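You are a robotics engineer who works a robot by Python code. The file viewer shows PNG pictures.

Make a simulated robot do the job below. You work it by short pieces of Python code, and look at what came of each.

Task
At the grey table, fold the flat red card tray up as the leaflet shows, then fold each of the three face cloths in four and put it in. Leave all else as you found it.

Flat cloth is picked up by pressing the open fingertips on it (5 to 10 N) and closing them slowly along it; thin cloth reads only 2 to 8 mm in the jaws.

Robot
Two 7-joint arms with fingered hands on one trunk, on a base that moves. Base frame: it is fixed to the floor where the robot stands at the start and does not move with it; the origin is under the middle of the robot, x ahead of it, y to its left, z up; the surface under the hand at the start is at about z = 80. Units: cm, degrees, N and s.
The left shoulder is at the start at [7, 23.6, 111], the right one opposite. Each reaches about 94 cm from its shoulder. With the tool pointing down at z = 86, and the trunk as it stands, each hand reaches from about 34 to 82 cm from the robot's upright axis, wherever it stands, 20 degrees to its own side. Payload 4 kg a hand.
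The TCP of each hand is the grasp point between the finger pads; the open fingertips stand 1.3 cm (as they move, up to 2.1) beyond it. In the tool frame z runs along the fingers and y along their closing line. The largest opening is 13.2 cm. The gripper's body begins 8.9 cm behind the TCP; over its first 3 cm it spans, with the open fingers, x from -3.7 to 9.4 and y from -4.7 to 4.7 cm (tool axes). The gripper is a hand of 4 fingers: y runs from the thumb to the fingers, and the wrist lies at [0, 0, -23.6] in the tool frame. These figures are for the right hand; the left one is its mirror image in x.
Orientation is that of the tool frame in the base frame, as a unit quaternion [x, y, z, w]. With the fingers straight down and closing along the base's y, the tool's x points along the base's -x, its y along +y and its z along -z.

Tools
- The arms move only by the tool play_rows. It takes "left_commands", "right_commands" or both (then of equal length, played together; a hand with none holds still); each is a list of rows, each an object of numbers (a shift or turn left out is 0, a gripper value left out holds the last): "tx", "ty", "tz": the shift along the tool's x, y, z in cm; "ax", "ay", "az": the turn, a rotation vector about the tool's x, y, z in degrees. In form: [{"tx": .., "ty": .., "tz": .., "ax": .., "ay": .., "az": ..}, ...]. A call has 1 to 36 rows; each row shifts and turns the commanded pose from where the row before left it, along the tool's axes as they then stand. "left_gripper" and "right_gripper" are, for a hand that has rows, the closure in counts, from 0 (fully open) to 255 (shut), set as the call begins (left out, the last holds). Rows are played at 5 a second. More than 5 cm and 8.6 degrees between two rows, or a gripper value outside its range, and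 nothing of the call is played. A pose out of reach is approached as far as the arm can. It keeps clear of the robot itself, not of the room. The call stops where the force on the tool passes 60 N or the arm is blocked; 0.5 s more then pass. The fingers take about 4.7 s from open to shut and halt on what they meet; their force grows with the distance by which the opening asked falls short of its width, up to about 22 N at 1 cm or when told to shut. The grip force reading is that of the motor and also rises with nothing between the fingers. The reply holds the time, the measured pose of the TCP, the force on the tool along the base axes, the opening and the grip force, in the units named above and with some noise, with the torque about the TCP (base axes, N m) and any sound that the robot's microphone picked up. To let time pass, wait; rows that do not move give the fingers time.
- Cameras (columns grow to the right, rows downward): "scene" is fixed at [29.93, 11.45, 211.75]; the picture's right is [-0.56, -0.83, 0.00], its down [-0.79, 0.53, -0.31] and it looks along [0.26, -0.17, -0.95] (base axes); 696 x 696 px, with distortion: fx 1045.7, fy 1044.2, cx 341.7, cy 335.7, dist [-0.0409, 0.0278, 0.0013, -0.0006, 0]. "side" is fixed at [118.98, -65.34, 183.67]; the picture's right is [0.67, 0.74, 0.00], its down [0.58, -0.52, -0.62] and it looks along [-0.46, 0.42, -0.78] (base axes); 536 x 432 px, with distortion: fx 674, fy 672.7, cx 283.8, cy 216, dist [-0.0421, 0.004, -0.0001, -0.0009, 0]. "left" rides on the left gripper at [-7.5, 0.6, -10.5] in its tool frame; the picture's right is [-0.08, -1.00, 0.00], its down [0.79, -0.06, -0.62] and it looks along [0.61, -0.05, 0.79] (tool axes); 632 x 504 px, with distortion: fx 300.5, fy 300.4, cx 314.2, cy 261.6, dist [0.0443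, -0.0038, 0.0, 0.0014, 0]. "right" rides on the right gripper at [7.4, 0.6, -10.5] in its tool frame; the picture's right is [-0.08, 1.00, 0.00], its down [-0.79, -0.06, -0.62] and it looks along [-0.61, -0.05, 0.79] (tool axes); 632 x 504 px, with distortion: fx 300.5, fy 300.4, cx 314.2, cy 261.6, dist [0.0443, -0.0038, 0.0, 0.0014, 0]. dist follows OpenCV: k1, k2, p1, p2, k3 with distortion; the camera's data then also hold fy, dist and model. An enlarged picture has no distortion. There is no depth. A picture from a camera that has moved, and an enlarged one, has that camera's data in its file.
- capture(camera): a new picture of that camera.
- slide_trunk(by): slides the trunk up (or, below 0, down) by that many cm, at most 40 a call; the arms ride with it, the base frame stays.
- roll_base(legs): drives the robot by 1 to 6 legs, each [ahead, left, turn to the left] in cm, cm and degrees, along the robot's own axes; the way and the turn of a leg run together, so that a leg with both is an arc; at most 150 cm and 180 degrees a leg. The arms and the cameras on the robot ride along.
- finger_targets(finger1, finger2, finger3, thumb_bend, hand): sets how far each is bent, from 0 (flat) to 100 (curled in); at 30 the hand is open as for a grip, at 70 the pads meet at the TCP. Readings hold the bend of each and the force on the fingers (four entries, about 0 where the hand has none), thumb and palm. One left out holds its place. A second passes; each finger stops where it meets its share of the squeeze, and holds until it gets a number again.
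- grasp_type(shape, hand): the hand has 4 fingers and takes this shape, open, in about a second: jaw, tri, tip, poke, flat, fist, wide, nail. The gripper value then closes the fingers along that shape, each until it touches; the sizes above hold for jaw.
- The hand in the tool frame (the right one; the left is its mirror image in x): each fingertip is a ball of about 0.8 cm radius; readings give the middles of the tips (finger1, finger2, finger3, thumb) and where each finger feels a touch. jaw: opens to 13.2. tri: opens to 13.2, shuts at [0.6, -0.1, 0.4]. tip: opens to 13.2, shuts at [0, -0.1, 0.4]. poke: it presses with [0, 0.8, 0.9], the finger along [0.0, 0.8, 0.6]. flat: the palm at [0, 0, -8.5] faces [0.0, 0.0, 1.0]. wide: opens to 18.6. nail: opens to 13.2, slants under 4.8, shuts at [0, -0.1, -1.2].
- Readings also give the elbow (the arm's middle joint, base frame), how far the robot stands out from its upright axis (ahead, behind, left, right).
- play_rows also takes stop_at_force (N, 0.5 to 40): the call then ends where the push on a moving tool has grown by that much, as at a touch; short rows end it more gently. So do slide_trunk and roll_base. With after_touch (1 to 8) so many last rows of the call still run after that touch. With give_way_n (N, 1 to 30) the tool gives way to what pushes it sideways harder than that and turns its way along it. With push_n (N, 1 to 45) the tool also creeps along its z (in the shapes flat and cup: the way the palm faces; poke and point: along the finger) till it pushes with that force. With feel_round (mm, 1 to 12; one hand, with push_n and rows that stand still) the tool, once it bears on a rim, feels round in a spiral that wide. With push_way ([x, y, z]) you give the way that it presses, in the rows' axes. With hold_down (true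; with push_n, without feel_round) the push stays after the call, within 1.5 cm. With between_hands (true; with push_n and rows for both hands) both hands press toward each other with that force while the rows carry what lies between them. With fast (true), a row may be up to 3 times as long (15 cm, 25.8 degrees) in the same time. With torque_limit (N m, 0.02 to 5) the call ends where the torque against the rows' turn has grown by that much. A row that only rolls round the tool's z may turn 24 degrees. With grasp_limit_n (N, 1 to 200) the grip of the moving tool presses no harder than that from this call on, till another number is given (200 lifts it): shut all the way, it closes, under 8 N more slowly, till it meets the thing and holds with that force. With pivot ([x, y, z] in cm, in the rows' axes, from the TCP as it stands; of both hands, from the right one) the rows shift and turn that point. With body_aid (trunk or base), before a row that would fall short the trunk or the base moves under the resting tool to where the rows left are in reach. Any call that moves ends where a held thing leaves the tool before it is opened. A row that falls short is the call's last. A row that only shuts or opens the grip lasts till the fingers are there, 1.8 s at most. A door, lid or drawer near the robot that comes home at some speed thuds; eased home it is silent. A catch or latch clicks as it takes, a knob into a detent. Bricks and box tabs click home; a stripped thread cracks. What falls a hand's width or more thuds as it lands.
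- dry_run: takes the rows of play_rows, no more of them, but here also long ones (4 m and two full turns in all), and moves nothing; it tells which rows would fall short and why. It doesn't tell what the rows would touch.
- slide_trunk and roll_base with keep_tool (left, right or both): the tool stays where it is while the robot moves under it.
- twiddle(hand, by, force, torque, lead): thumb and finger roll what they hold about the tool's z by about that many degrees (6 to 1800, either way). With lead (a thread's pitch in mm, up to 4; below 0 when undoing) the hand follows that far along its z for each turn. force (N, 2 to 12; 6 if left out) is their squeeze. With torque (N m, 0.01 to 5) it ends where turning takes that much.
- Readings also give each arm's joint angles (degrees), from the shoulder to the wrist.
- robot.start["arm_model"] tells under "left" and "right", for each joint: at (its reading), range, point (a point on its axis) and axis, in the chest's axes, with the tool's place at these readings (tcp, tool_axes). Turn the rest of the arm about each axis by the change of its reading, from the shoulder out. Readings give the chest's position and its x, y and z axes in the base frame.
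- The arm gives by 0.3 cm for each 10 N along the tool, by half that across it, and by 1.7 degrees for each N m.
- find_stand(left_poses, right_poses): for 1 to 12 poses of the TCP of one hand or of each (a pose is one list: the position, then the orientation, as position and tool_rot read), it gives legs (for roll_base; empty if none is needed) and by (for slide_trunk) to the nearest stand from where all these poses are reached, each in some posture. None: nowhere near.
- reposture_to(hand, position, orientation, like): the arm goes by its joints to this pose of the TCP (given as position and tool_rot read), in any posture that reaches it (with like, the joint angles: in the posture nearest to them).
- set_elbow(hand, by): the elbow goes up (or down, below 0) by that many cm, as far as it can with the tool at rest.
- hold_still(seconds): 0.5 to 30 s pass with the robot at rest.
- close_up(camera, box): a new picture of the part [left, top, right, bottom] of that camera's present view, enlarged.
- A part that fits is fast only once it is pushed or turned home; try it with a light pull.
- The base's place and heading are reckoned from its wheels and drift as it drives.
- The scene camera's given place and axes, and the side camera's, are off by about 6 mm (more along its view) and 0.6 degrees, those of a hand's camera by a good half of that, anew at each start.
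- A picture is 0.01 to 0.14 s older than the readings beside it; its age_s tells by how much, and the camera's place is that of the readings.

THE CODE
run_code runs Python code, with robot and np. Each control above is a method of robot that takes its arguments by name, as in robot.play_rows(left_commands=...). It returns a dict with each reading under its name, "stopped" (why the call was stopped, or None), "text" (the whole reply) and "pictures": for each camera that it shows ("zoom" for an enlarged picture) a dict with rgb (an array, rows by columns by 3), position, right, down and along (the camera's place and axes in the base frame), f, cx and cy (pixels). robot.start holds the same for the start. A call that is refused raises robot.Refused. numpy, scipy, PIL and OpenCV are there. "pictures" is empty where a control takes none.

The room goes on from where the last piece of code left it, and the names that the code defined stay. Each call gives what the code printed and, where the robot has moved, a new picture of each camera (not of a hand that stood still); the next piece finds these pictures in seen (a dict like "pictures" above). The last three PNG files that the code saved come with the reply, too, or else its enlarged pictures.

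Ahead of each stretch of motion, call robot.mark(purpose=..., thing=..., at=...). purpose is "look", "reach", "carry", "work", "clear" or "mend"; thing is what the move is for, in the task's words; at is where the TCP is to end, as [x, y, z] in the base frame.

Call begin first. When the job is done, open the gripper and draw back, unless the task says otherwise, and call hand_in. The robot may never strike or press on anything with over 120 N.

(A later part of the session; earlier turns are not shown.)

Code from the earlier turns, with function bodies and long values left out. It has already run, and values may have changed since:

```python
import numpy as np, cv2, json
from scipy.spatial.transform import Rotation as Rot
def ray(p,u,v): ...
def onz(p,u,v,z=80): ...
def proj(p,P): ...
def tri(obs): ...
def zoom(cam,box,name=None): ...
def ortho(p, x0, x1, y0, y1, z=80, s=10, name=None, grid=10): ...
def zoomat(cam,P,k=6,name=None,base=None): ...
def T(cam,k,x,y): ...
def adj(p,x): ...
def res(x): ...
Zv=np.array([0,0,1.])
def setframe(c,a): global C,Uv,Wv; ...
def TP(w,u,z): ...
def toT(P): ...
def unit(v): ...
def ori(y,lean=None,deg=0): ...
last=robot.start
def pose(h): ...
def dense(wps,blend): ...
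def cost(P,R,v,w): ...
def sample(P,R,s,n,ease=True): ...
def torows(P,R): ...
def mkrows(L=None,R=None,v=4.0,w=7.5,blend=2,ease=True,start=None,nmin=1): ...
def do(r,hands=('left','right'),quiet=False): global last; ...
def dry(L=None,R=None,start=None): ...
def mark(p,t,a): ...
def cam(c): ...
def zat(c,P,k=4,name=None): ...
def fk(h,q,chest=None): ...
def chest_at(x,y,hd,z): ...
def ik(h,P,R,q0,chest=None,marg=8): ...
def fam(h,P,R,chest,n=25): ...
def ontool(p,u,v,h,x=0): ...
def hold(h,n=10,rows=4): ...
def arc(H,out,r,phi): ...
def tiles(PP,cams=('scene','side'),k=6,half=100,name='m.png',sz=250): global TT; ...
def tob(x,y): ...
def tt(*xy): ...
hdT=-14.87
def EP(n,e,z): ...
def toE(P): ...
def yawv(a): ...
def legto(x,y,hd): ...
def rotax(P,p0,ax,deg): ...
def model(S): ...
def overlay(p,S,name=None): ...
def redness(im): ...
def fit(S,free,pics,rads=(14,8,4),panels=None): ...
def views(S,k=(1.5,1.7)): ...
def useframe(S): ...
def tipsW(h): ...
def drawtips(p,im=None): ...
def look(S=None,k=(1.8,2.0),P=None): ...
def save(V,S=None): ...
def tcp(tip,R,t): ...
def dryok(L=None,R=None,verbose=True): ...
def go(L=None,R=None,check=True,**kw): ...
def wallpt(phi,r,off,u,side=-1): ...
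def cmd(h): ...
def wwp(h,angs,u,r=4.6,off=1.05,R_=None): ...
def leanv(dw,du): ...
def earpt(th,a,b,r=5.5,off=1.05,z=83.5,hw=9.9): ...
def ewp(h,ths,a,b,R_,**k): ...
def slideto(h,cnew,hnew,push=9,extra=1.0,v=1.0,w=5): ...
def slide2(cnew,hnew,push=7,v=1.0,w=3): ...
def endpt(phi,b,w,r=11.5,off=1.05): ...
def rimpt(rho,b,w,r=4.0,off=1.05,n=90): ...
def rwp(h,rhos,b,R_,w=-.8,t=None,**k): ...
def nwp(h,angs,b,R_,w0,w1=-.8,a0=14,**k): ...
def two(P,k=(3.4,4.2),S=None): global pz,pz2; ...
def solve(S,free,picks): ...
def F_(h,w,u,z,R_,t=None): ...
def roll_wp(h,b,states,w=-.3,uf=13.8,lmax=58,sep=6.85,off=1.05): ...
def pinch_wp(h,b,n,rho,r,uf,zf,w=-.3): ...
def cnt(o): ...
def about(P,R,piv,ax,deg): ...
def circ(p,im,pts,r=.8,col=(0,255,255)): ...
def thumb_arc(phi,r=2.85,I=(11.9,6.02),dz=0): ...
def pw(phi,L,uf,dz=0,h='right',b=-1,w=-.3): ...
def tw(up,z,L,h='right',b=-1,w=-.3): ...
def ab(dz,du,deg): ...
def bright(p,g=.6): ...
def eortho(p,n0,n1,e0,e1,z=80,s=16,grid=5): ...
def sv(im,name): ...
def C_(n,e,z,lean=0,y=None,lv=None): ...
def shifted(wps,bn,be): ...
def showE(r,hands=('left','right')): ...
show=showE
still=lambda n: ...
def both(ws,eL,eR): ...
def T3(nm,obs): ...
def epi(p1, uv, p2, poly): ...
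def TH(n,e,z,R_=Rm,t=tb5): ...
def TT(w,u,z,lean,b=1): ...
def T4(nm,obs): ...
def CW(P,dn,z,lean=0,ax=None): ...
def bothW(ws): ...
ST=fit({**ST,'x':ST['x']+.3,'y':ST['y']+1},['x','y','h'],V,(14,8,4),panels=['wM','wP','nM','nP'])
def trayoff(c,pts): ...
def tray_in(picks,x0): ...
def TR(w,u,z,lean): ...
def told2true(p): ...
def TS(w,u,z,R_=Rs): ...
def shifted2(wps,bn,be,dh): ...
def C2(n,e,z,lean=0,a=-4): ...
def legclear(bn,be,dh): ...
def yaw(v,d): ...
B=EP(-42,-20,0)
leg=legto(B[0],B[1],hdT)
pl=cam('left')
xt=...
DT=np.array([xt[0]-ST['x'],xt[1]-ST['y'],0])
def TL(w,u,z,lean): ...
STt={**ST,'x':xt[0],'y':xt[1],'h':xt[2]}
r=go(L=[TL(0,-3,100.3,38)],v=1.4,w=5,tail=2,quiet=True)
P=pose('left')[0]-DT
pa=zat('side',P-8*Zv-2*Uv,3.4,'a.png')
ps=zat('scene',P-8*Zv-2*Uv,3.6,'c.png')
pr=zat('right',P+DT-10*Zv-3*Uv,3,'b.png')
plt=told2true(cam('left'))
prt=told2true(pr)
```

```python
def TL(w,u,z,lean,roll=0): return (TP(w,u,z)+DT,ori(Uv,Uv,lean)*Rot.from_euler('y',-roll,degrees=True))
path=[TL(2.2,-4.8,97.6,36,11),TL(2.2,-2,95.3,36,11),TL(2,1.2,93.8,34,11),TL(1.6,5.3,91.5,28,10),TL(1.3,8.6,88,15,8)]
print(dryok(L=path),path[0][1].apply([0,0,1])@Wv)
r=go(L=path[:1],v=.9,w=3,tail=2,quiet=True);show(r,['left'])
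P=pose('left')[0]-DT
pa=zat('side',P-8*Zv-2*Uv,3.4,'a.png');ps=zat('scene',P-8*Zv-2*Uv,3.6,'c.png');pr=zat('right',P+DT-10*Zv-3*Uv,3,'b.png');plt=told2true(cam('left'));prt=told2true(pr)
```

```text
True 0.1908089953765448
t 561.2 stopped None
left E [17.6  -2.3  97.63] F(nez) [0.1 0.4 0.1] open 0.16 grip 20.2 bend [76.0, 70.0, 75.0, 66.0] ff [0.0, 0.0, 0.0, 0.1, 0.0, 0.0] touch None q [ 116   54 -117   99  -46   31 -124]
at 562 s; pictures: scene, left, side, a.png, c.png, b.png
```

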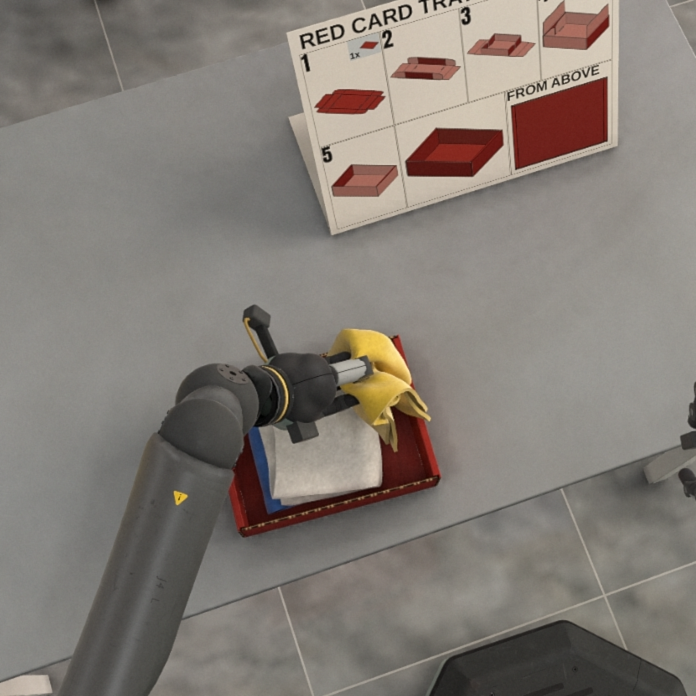

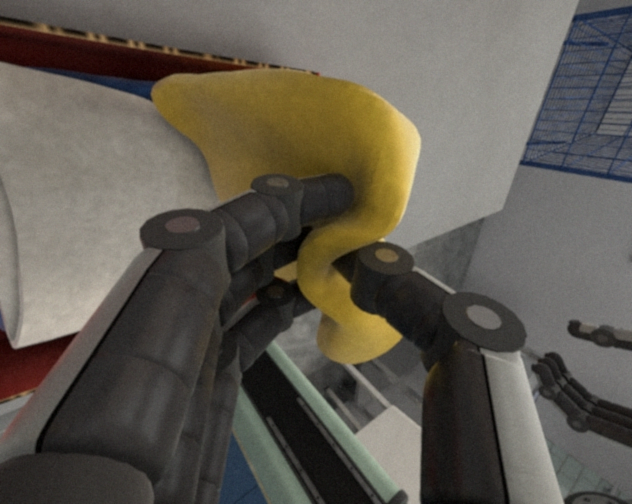

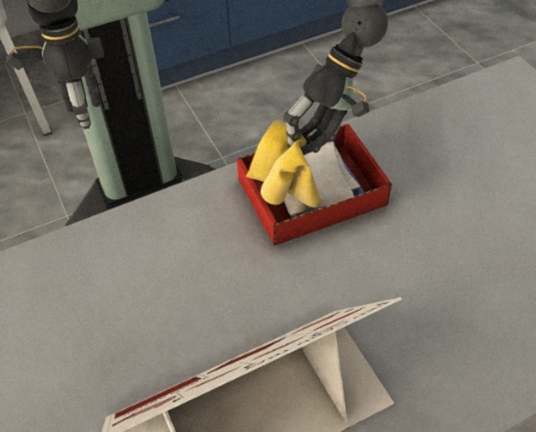

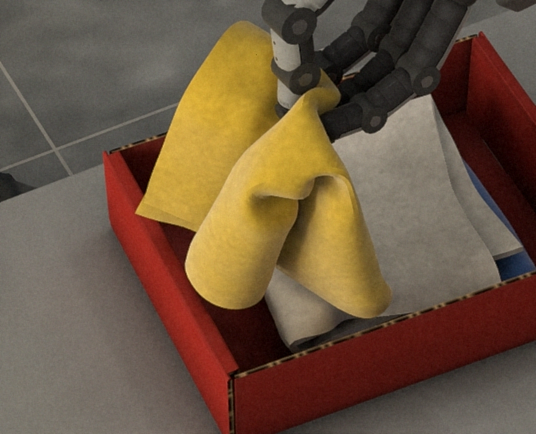

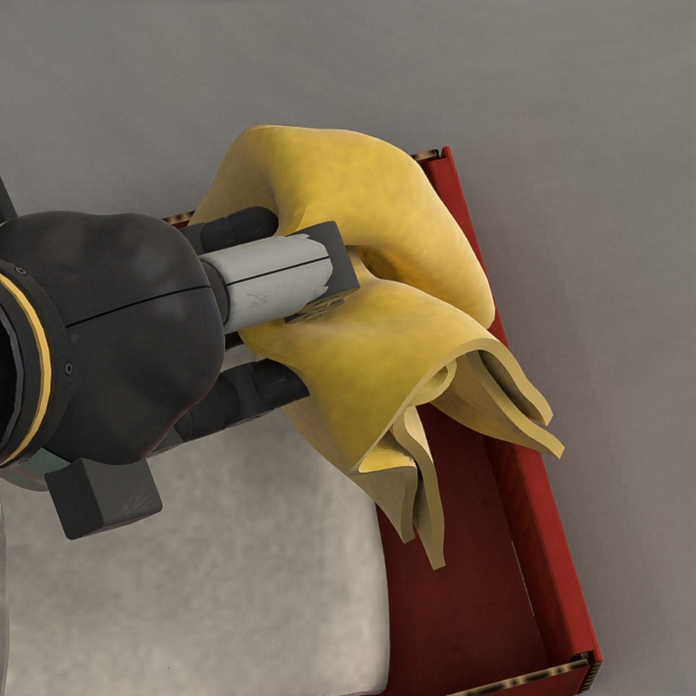

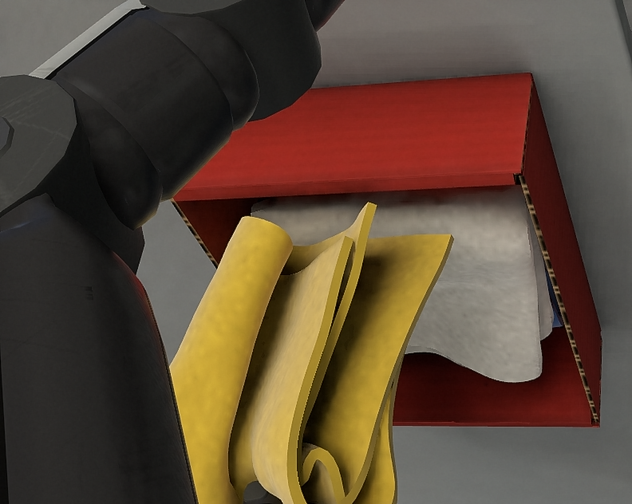

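```python
T4('trail open corner a',[(pa,137,212),(ps,561,453),(prt,372,204)])
T4('trail tube end',[(pa,195,290),(ps,493,320),(prt,248,217)])
T4('lead open corner',[(ps,438,568),(prt,451,236)])
T4('lead tube end',[(pa,386,308),(plt,153,92)])
print(toT(pose('left')[0]-DT))
```

```text
trail open corner a [ -2.54 -12.86  88.28] [0.06 0.19 0.17]
trail tube end [  3.41 -12.01  87.84] [0.35 0.98 0.81]
lead open corner [-4.94 -7.95 86.69] [0.17 0.17]
lead tube end [ 7.49 -2.01 85.41] [0.05 0.05]
[ 2.22 -4.79 97.63]
at 562 s; pictures: none, as the robot has not moved
```

```python
r=go(L=[TL(2.1,-4.4,95.9,36,11),TL(2.1,-1.6,94.8,36,11),TL(2,1.5,93.4,35,11),TL(1.8,4.2,91.8,31,10)],v=.9,w=3,blend=1.0,quiet=True);show(r,['left'])
pa=zat('side',TP(0,0,87),3.4,'a.png');ps=zat('scene',TP(0,-1,87),3.6,'c.png');pr=zat('right',TP(0,0,87)+DT,3,'b.png');plt=told2true(cam('left'));prt=told2true(pr)
```

```text
t 565.1 stopped None
left E [17.71  6.75 91.83] F(nez) [ 0.1  0.3 -0.3] open 0.14 grip 20.4 bend [76.0, 70.0, 75.0, 66.0] ff [0.1, 0.0, 0.0, 0.0, 0.1, 0.0] touch None q [ 115   57 -126   92  -48   32 -137]
at 565 s; pictures: scene, left, side, a.png, c.png, b.png
```

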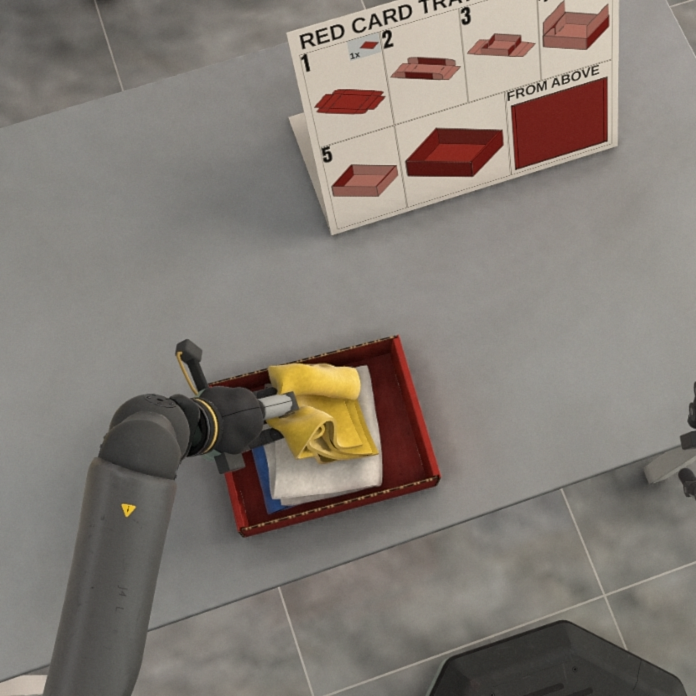

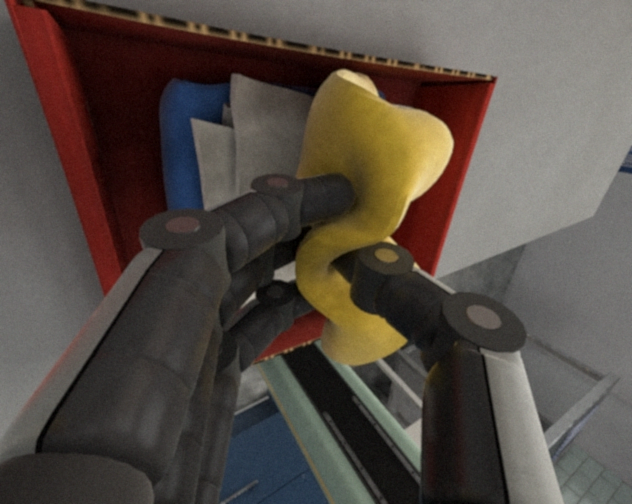

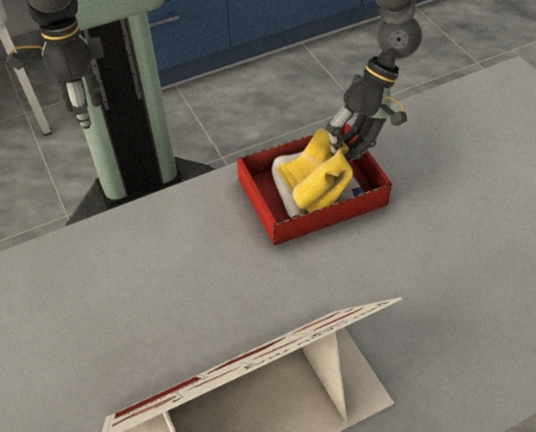

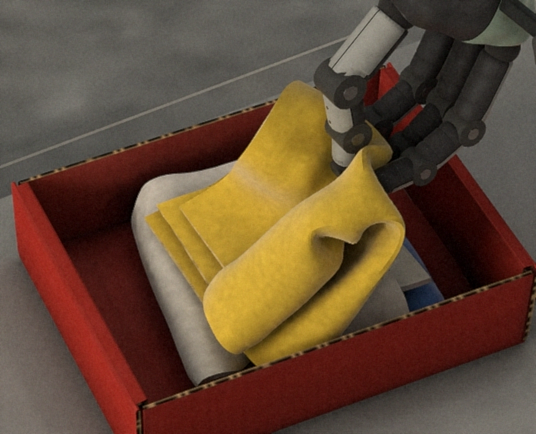

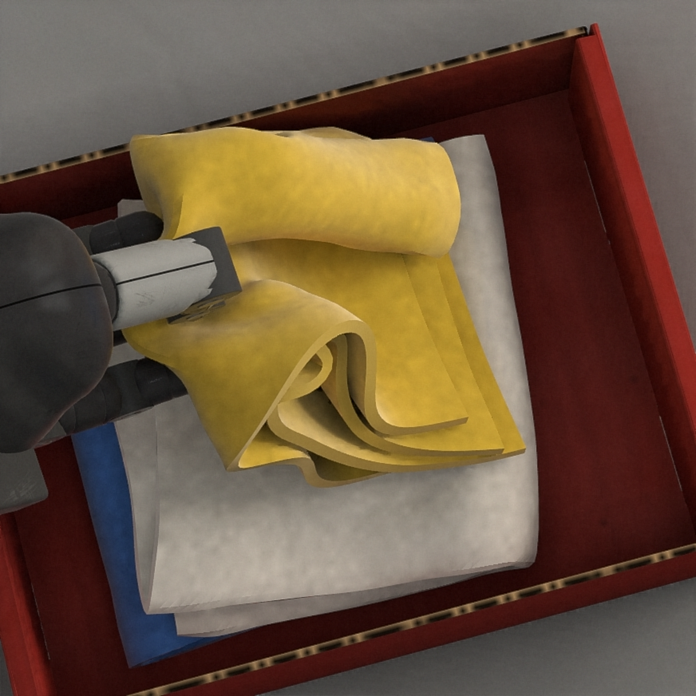

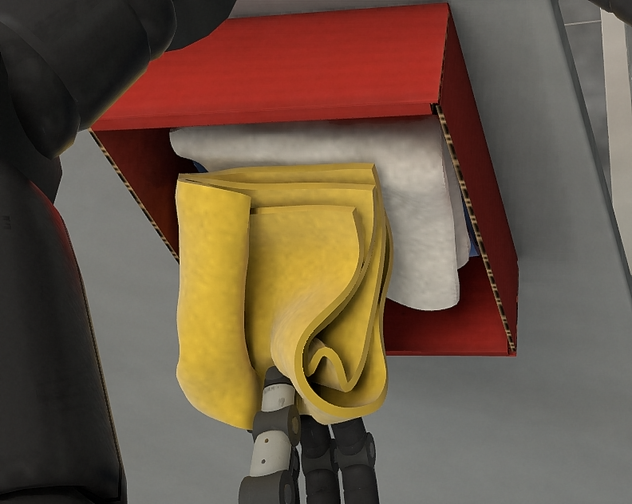

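```python
T4('open corner bottom',[(pa,145,216),(ps,525,452),(prt,374,165)])
T4('open corner mid',[(pa,160,205),(ps,503,452),(prt,375,184)])
T4('open corner top',[(pa,181,206),(ps,467,420),(prt,357,208)])
T4('flap edge end',[(pa,204,300),(ps,452,248),(prt,250,196)])
T4('flap fold end',[(pa,236,353),(ps,443,148),(prt,180,180)])
T4('ridge +w',[(pa,402,225),(ps,131,138),(prt,180,380),(plt,345,72)])
T4('ridge -w',[(pa,300,82),(ps,345,320),(prt,290,400)])
T4('lead tube end',[(pa,255,364),(prt,180,174)])
print(toT(pose('left')[0]-DT))
pz=zat('side',TP(6,0,87),6,'a.png');pz2=zat('right',TP(4,-3,86)+DT,6,'b.png')
```

```text
open corner bottom [-4.54 -5.96 85.33] [0.07 0.08 0.12]
open corner mid [-4.47 -5.11 85.93] [0.14 0.1  0.11]
open corner top [-3.3  -4.2  86.68] [0.05 0.04 0.02]
flap edge end [ 2.81 -5.3  86.02] [0.47 0.08 0.5 ]
flap fold end [ 6.75 -5.65 85.41] [0.42 0.48 0.22]
ridge +w [ 7.89  4.11 92.2 ] [0.21 0.34 0.28 0.31]
ridge -w [-0.68  0.31 95.54] [1.87 1.15 1.11]
lead tube end [ 7.52 -4.38 84.37] [0.02 0.02]
[ 1.75  4.25 91.83]
at 565 s; pictures: a.png, b.png
```

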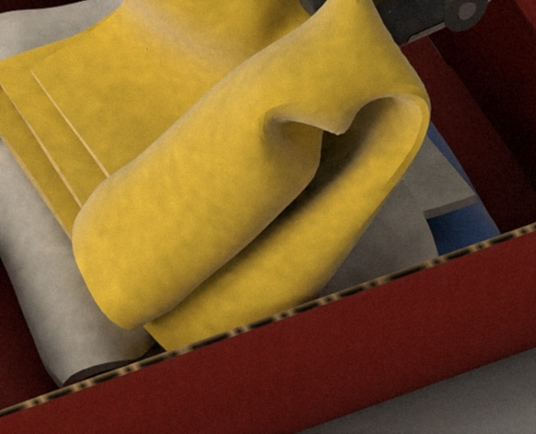

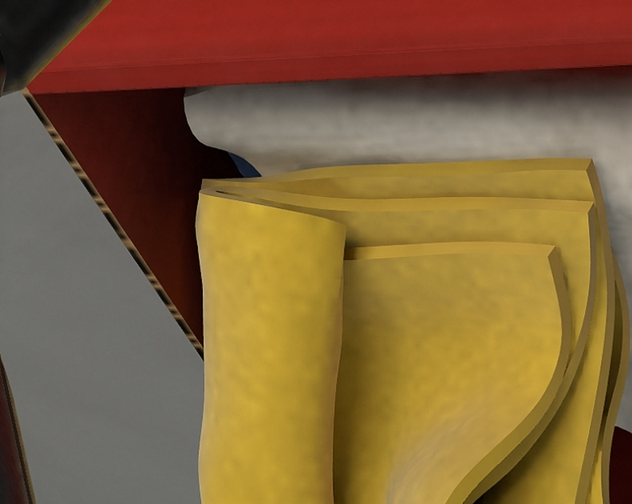

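```python
r=go(L=[TL(0.8,6.8,89.8,24,7),TL(0.0,8.5,88.0,15,3)],v=.7,w=3,blend=.8,quiet=True);show(r,['left'])
mark('clear','yellow face cloth',TP(0,9,96)+DT)
r=go(L=[TL(0.0,8.6,88.3,8,0)],v=.1,w=1.5,ease=False,left_gripper=cnt(4.2),tail=2,quiet=True);show(r,['left'])
pa=zat('side',TP(0,2,86),3.4,'a.png');ps=zat('scene',TP(0,1,86),3.6,'c.png');pr=zat('right',TP(0,1,86)+DT,3.5,'b.png');plt=told2true(cam('left'));prt=told2true(pr)
```

```text
t 567.8 stopped None
left E [16.24 11.08 88.  ] F(nez) [ 0.5 -0.5  0.4] open 0.16 grip 20.2 bend [76.0, 70.0, 75.0, 66.0] ff [0.0, 0.0, 0.0, 0.1, 0.0, 0.1] touch None q [ 115   50 -128   89  -60   27 -143]
t 569.6 stopped None
left E [16.24 11.17 88.24] F(nez) [ 0.3  0.4 -0.1] open 4.26 grip 0.1 bend [57.0, 57.0, 57.0, 57.0] ff [0.0, 0.0, 0.0, 0.0, 0.0, 0.0] touch None q [ 114   45 -126   87  -67   24 -143]
at 570 s; pictures: scene, left, side, a.png, c.png, b.png
```

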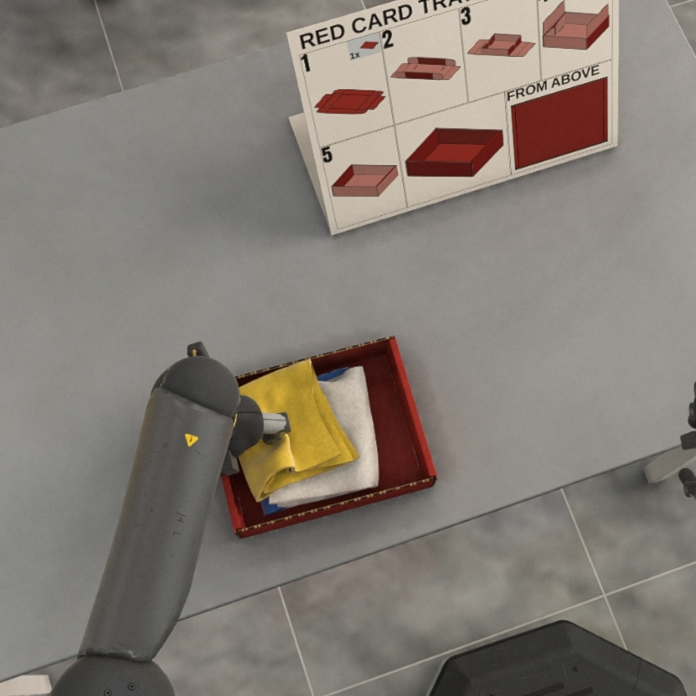

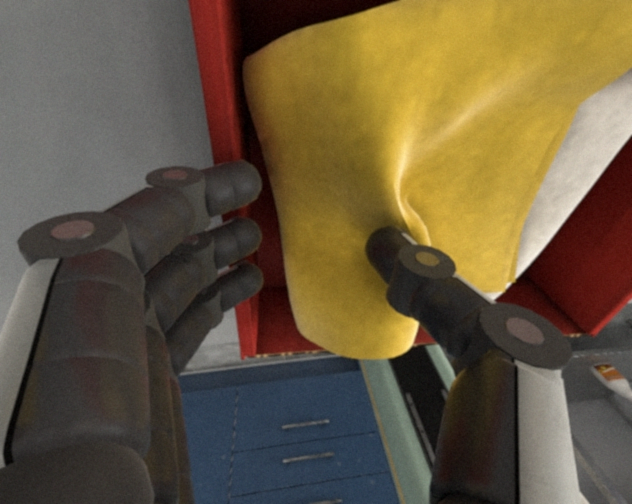

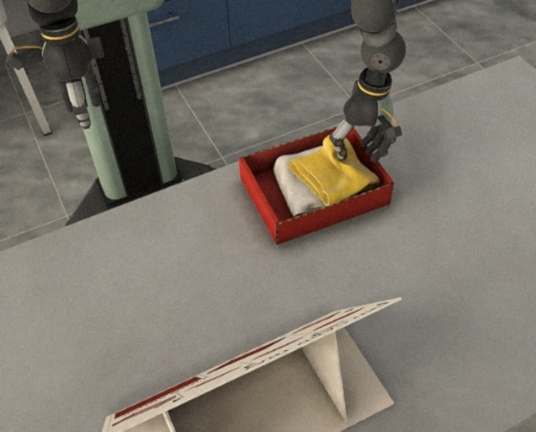

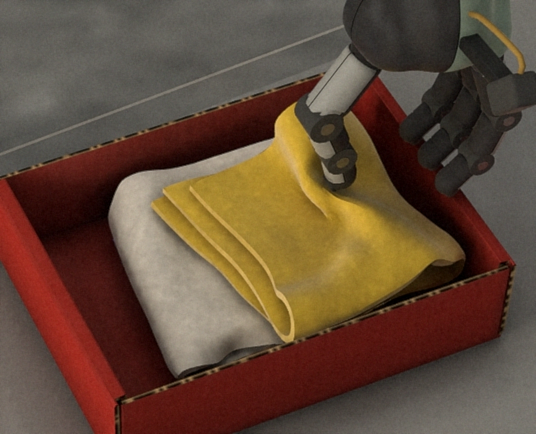

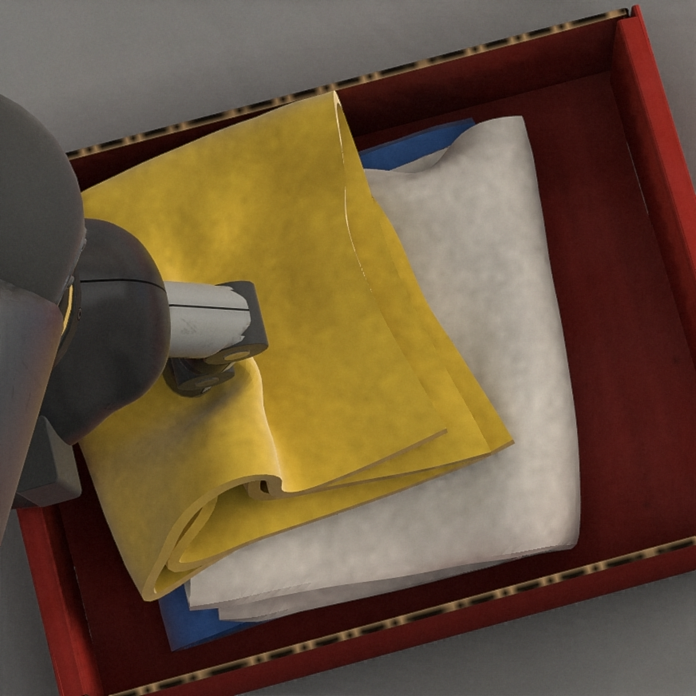

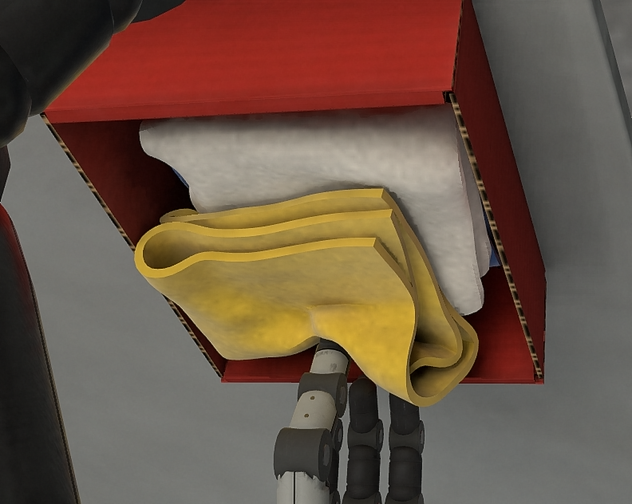

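```python
r=go(L=[TL(0,8.8,91,6),TL(0,10.5,95,5)],v=1.2,w=3,blend=1.2,tail=1,quiet=True);show(r,['left'])
pa=zat('side',TP(0,2,86),3.4,'a.png');ps=zat('scene',TP(0,1,86),3.6,'c.png');pr=zat('right',TP(0,1,86)+DT,3.5,'b.png');plt=told2true(cam('left'));prt=told2true(pr)
```

```text
t 571.5 stopped None
left E [16.42 13.11 95.07] F(nez) [0.  0.3 0. ] open 4.26 grip 0.0 bend [57.0, 57.0, 57.0, 57.0] ff [0.1, 0.0, 0.0, 0.0, 0.0, 0.0] touch None q [ 121   44 -126   84  -76   28 -147]
at 572 s; pictures: scene, left, side, a.png, c.png, b.png
```

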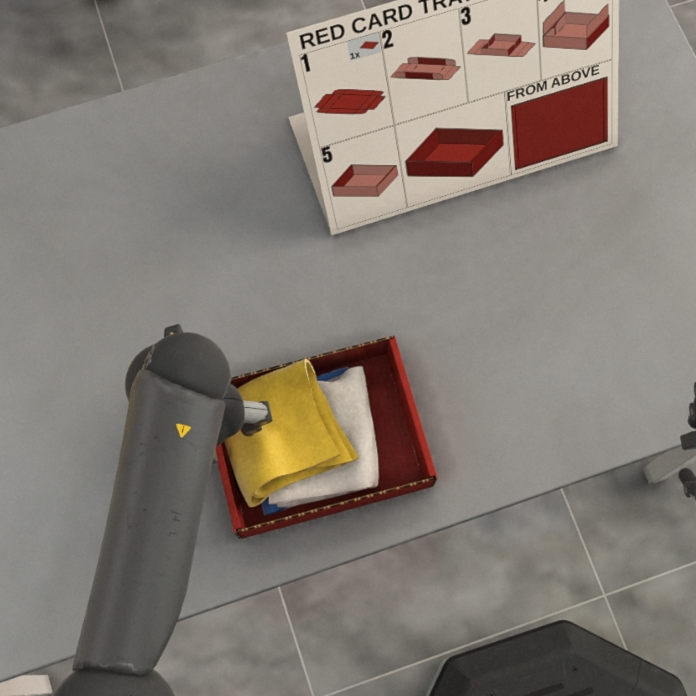

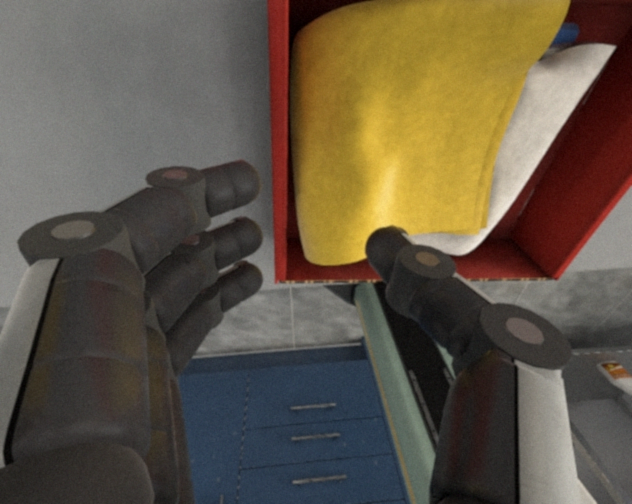

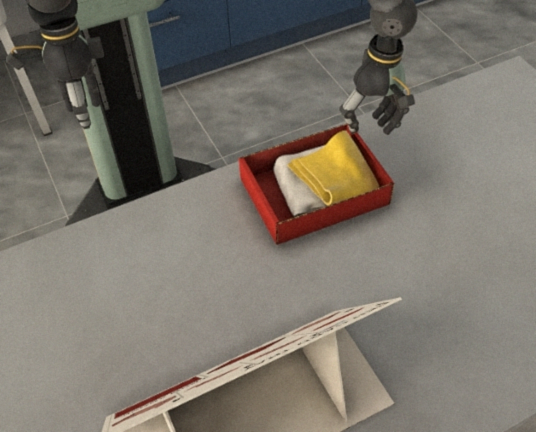

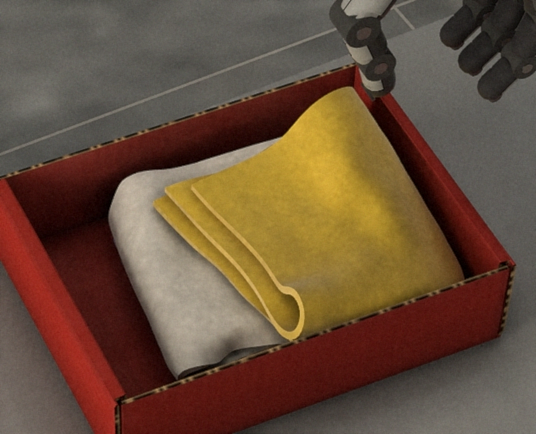

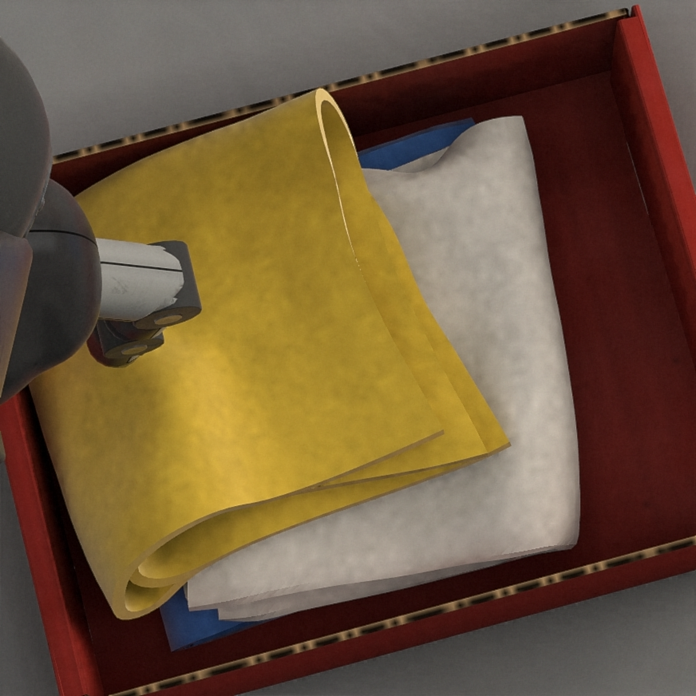

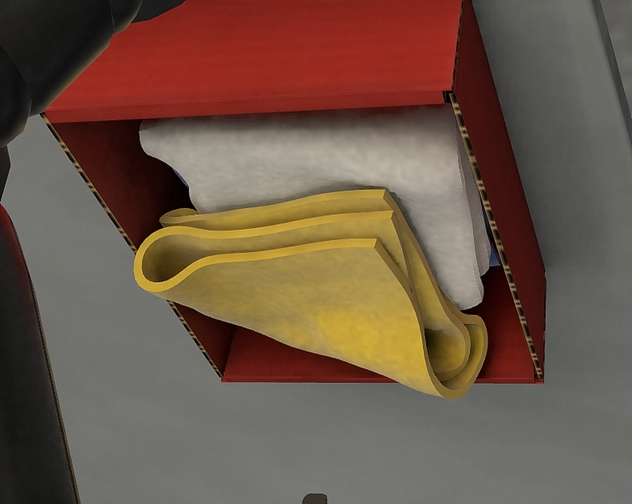

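```python
T4('open corner bottom',[(pa,154,203),(ps,510,445),(prt,384,190)])
T4('open corner mid',[(pa,166,188),(ps,487,451),(prt,391,212)])
T4('open corner top',[(pa,192,182),(ps,443,432),(prt,376,240)])
T4('tube end outer',[(pa,296,338),(ps,321,90),(prt,134,265)])
T4('tube end top',[(pa,290,288),(prt,160,291)])
T4('loop top -w',[(pa,346,87),(ps,165,527),(prt,449,398)])
T4('loop out -w',[(ps,120,616),(prt,484,345)])
T4('rim +w+u',[(pa,512,265),(prt,222,381)])
T4('rim -w+u',[(pa,357,66),(prt,543,381)])
T4('rim +w-u',[(pa,119,400),(ps,628,12),(prt,42,116)])
z1=zat('side',TP(8,2,86),6,'a.png');z2=zat('right',TP(7,0,86)+DT,6,'b.png');z3=zat('scene',TP(7,2,86),6,'c.png')
```

```text
open corner bottom [-4.4  -3.48 85.4 ] [0.04 0.08 0.09]
open corner mid [-4.6  -2.63 86.06] [0.09 0.02 0.08]
open corner top [-3.73 -1.34 86.76] [0.15 0.   0.15]
tube end outer [ 9.02 -0.46 86.83] [0.48 0.11 0.4 ]
tube end top [ 7.09 -0.23 88.41] [0.06 0.06]
loop top -w [-5.15  8.87 89.27] [0.49 0.54 0.42]
loop out -w [-6.77 10.69 85.58] [0.05 0.05]
rim +w+u [ 8.91 13.23 86.27] [0.23 0.23]
rim -w+u [-9.59 12.72 86.2 ] [0.32 0.32]
rim +w-u [  9.09 -11.47  86.55] [0.13 0.07 0.11]
at 572 s; pictures: a.png, b.png, c.png
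```

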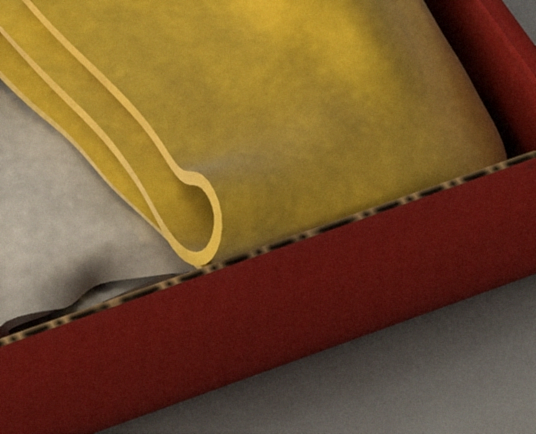

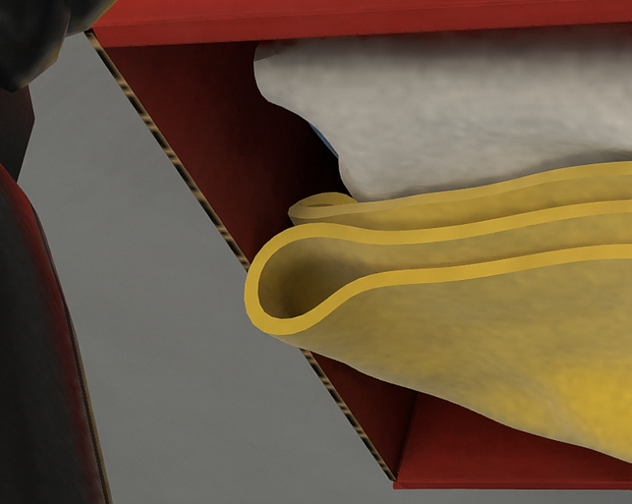

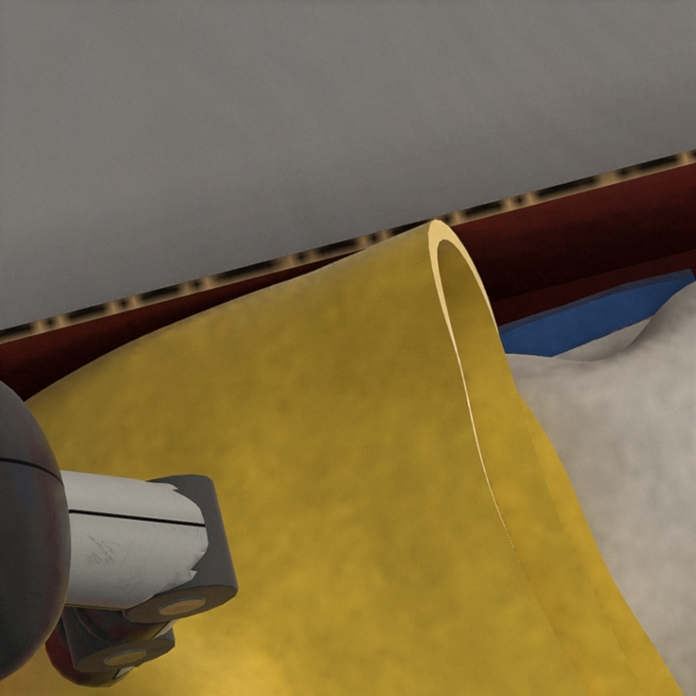

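```python
P,R_=pose('left');tb=R_.inv().apply(np.array(tipsW('left')[3])-P);print(tb)
Rt=ori(Uv,-Uv,24)
def TH(w,u,z,R=Rt): return (tcp(TP(w,u,z)+DT,R,tb),R)
wps=[TH(5.5,3,93,ori(Uv,-Uv,16)),TH(7.2,1.2,90.2),TH(6.8,1.2,88.3),TH(6.0,1.0,86.4),TH(5.7,0.9,85.6)]
fin3=[R_.inv().apply(np.array(t)-P) for t in tipsW('left')[:3]]
print([toT(wps[-1][0]+Rt.apply(t)-DT) for t in fin3], dryok(L=wps))
```

```text
[-0.02 -3.07  0.27]
[array([ 8.  ,  6.47, 87.79]), array([ 5.67,  6.5 , 87.83]), array([ 3.32,  6.49, 87.85])] True
at 572 s; pictures: scene, side
```

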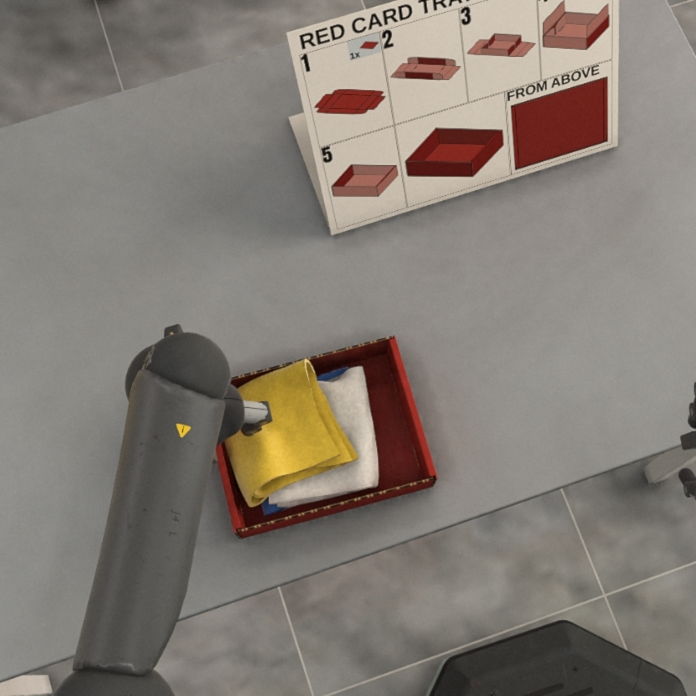

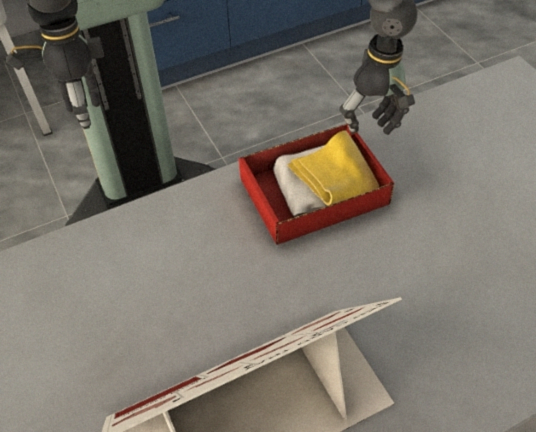

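```python
mark('work','yellow face cloth: tuck its corner into the tray',wps[-1][0])
r=go(L=wps[:2],v=2.0,w=6,blend=1.5,quiet=True)
r=go(L=wps[2:],v=.6,w=3,blend=.6,quiet=True,stop_at_force=7);show(r,['left'])
pa=zat('side',TP(3,2,86),4,'a.png');pr=zat('right',TP(3,1,86)+DT,4,'b.png')
```

```text
t 576.7 stopped None
left E [21.57  5.92 87.12] F(nez) [1.3 0.1 0.7] open 4.26 grip 0.0 bend [57.0, 57.0, 57.0, 57.0] ff [0.0, 0.0, 0.0, 0.0, 0.0, 0.0] touch None q [ 110   11 -136   72  -76   16 -130]
at 577 s; pictures: scene, left, side, a.png, b.png
```

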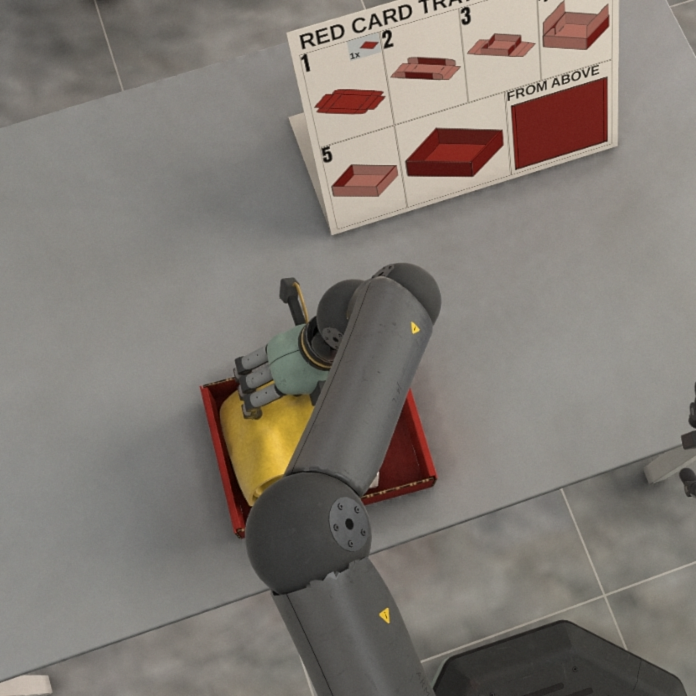

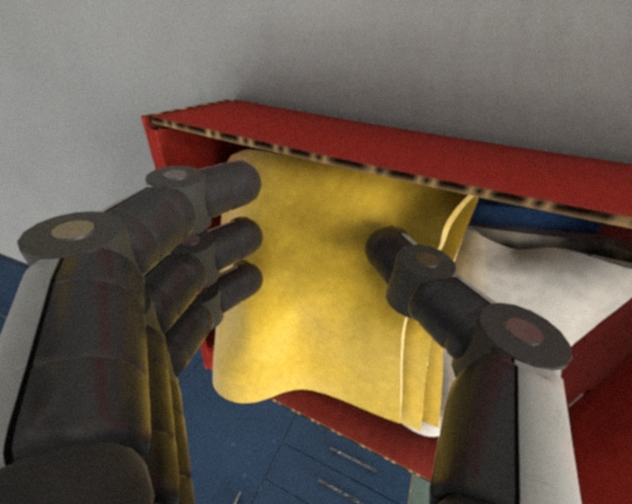

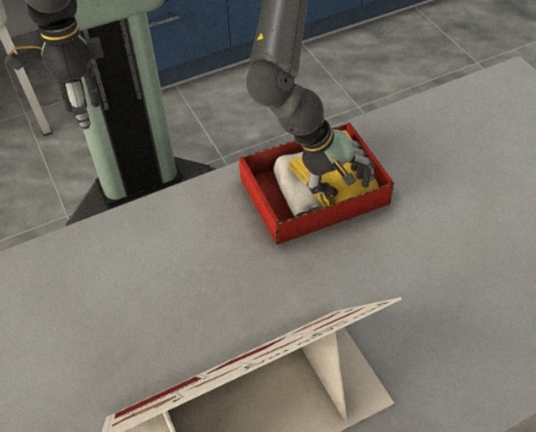

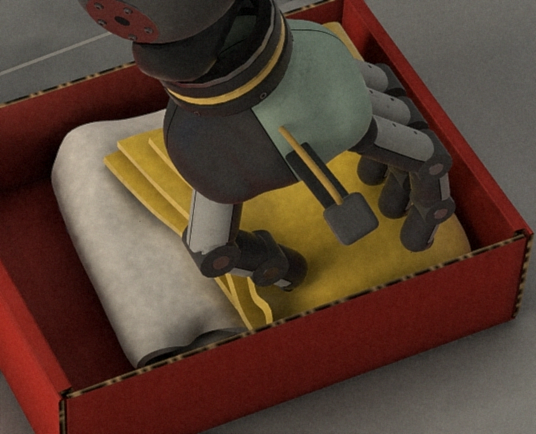

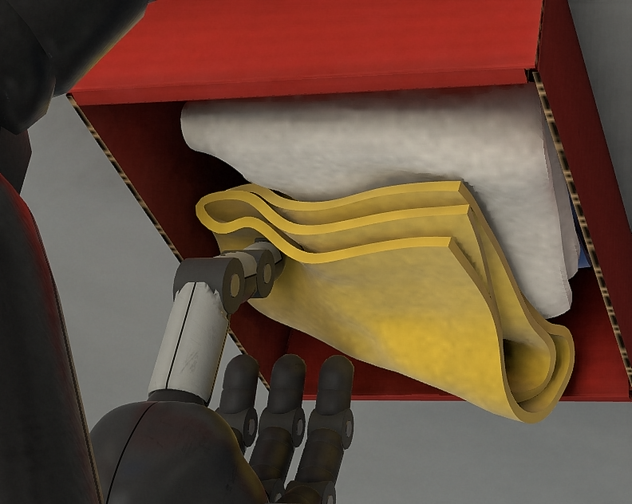

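```python
mark('clear','yellow face cloth',TP(2,12,97)+DT)
r=go(L=[TH(5.5,0.9,89.5),TL(3.5,8,95,-12),TL(2,12,97,0)],v=1.5,w=5,blend=1.5,tail=1,quiet=True);show(r,['left'])
pa=zat('side',TP(0,2,86),3.4,'a.png');ps=zat('scene',TP(0,1,86),3.6,'c.png');pr=zat('right',TP(0,1,86)+DT,3.5,'b.png');plt=told2true(cam('left'));prt=told2true(pr)
```

```text
t 580.1 stopped None
left E [18.51 14.42 96.98] F(nez) [ 0.2  0.4 -0.2] open 4.26 grip 0.0 bend [57.0, 57.0, 57.0, 57.0] ff [0.1, 0.0, 0.1, 0.0, 0.1, 0.1] touch None q [ 124   37 -132   79  -76   30 -149]
at 580 s; pictures: scene, left, side, a.png, c.png, b.png
```

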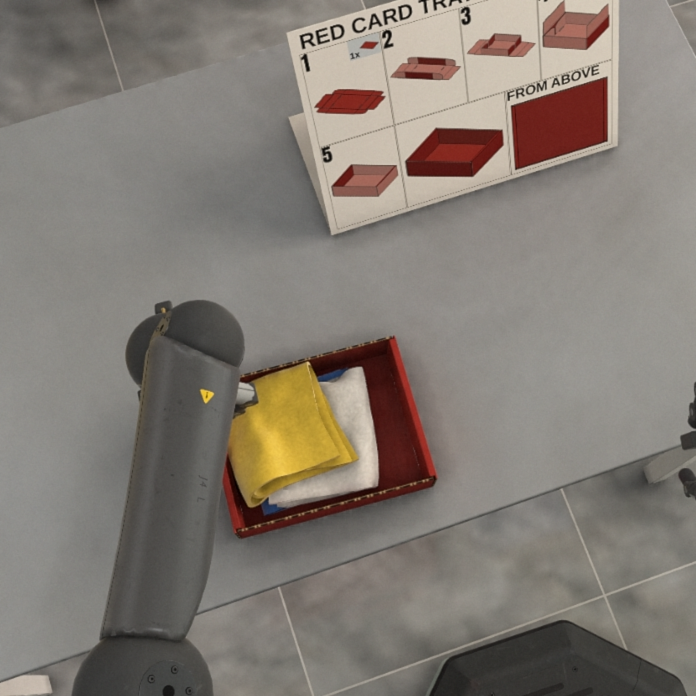

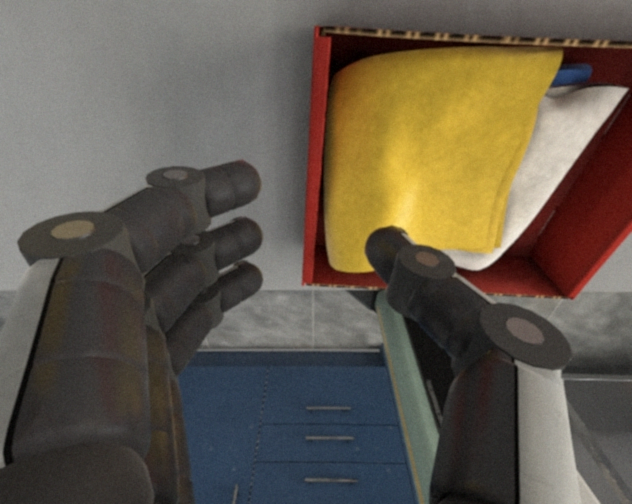

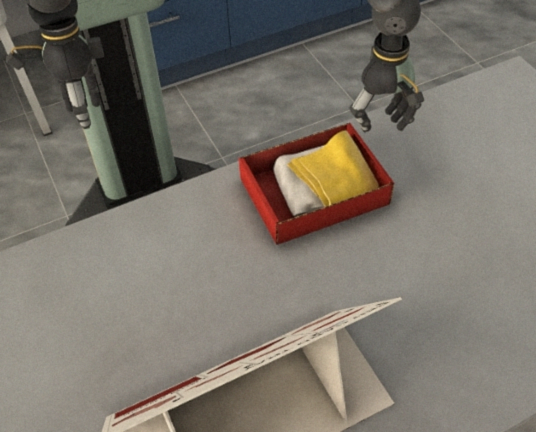

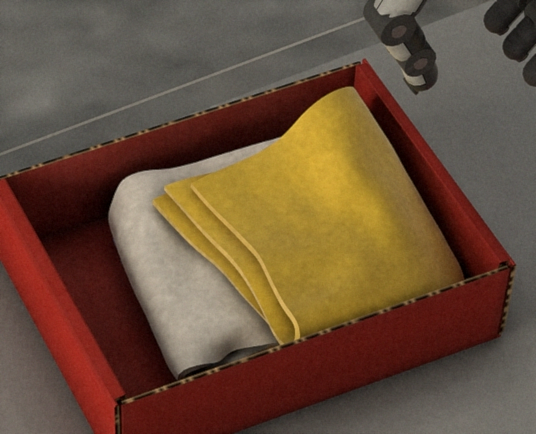

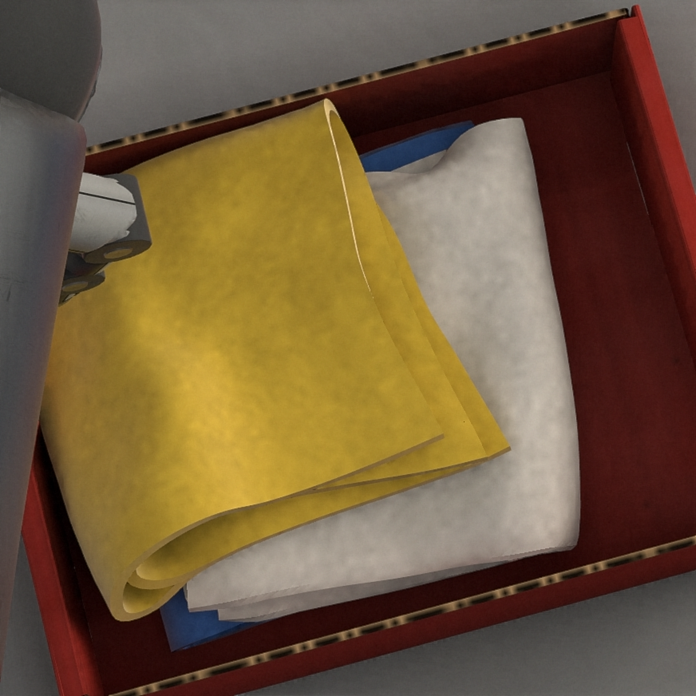

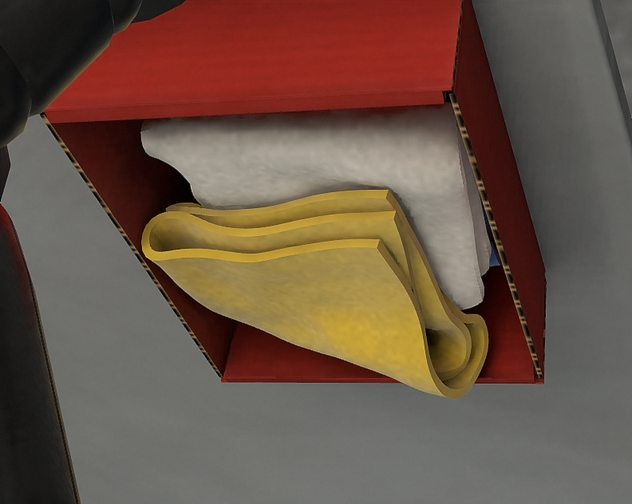

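```python
Rt2=ori(Uv,-Uv,15)
wps=[TH(-2,4.2,91.5,Rt2),TH(-2,3.7,87.9,Rt2),TH(-2,2.9,86.6,Rt2),TH(-2,1.1,86.4,Rt2)]
mark('work','yellow face cloth: smooth its top layer',wps[-1][0])
r=go(L=wps[:1],v=1.8,w=5,blend=1.5,quiet=True)
r=go(L=wps[1:],v=.6,w=3,blend=.6,quiet=True,stop_at_force=7);show(r,['left'])
pa=zat('side',TP(0,2,86),3.4,'a.png');pr=zat('right',TP(0,1,86)+DT,3.5,'b.png')
```

```text
t 585.3 stopped None
left E [13.93  6.74 87.48] F(nez) [0.3 1.7 0.9] open 4.06 grip 0.1 bend [57.0, 57.0, 57.0, 58.0] ff [0.0, 0.1, 0.0, 0.0, 0.0, 0.0] touch None q [ 116   28 -130   96  -74   12 -122]
at 585 s; pictures: scene, left, side, a.png, b.png
```

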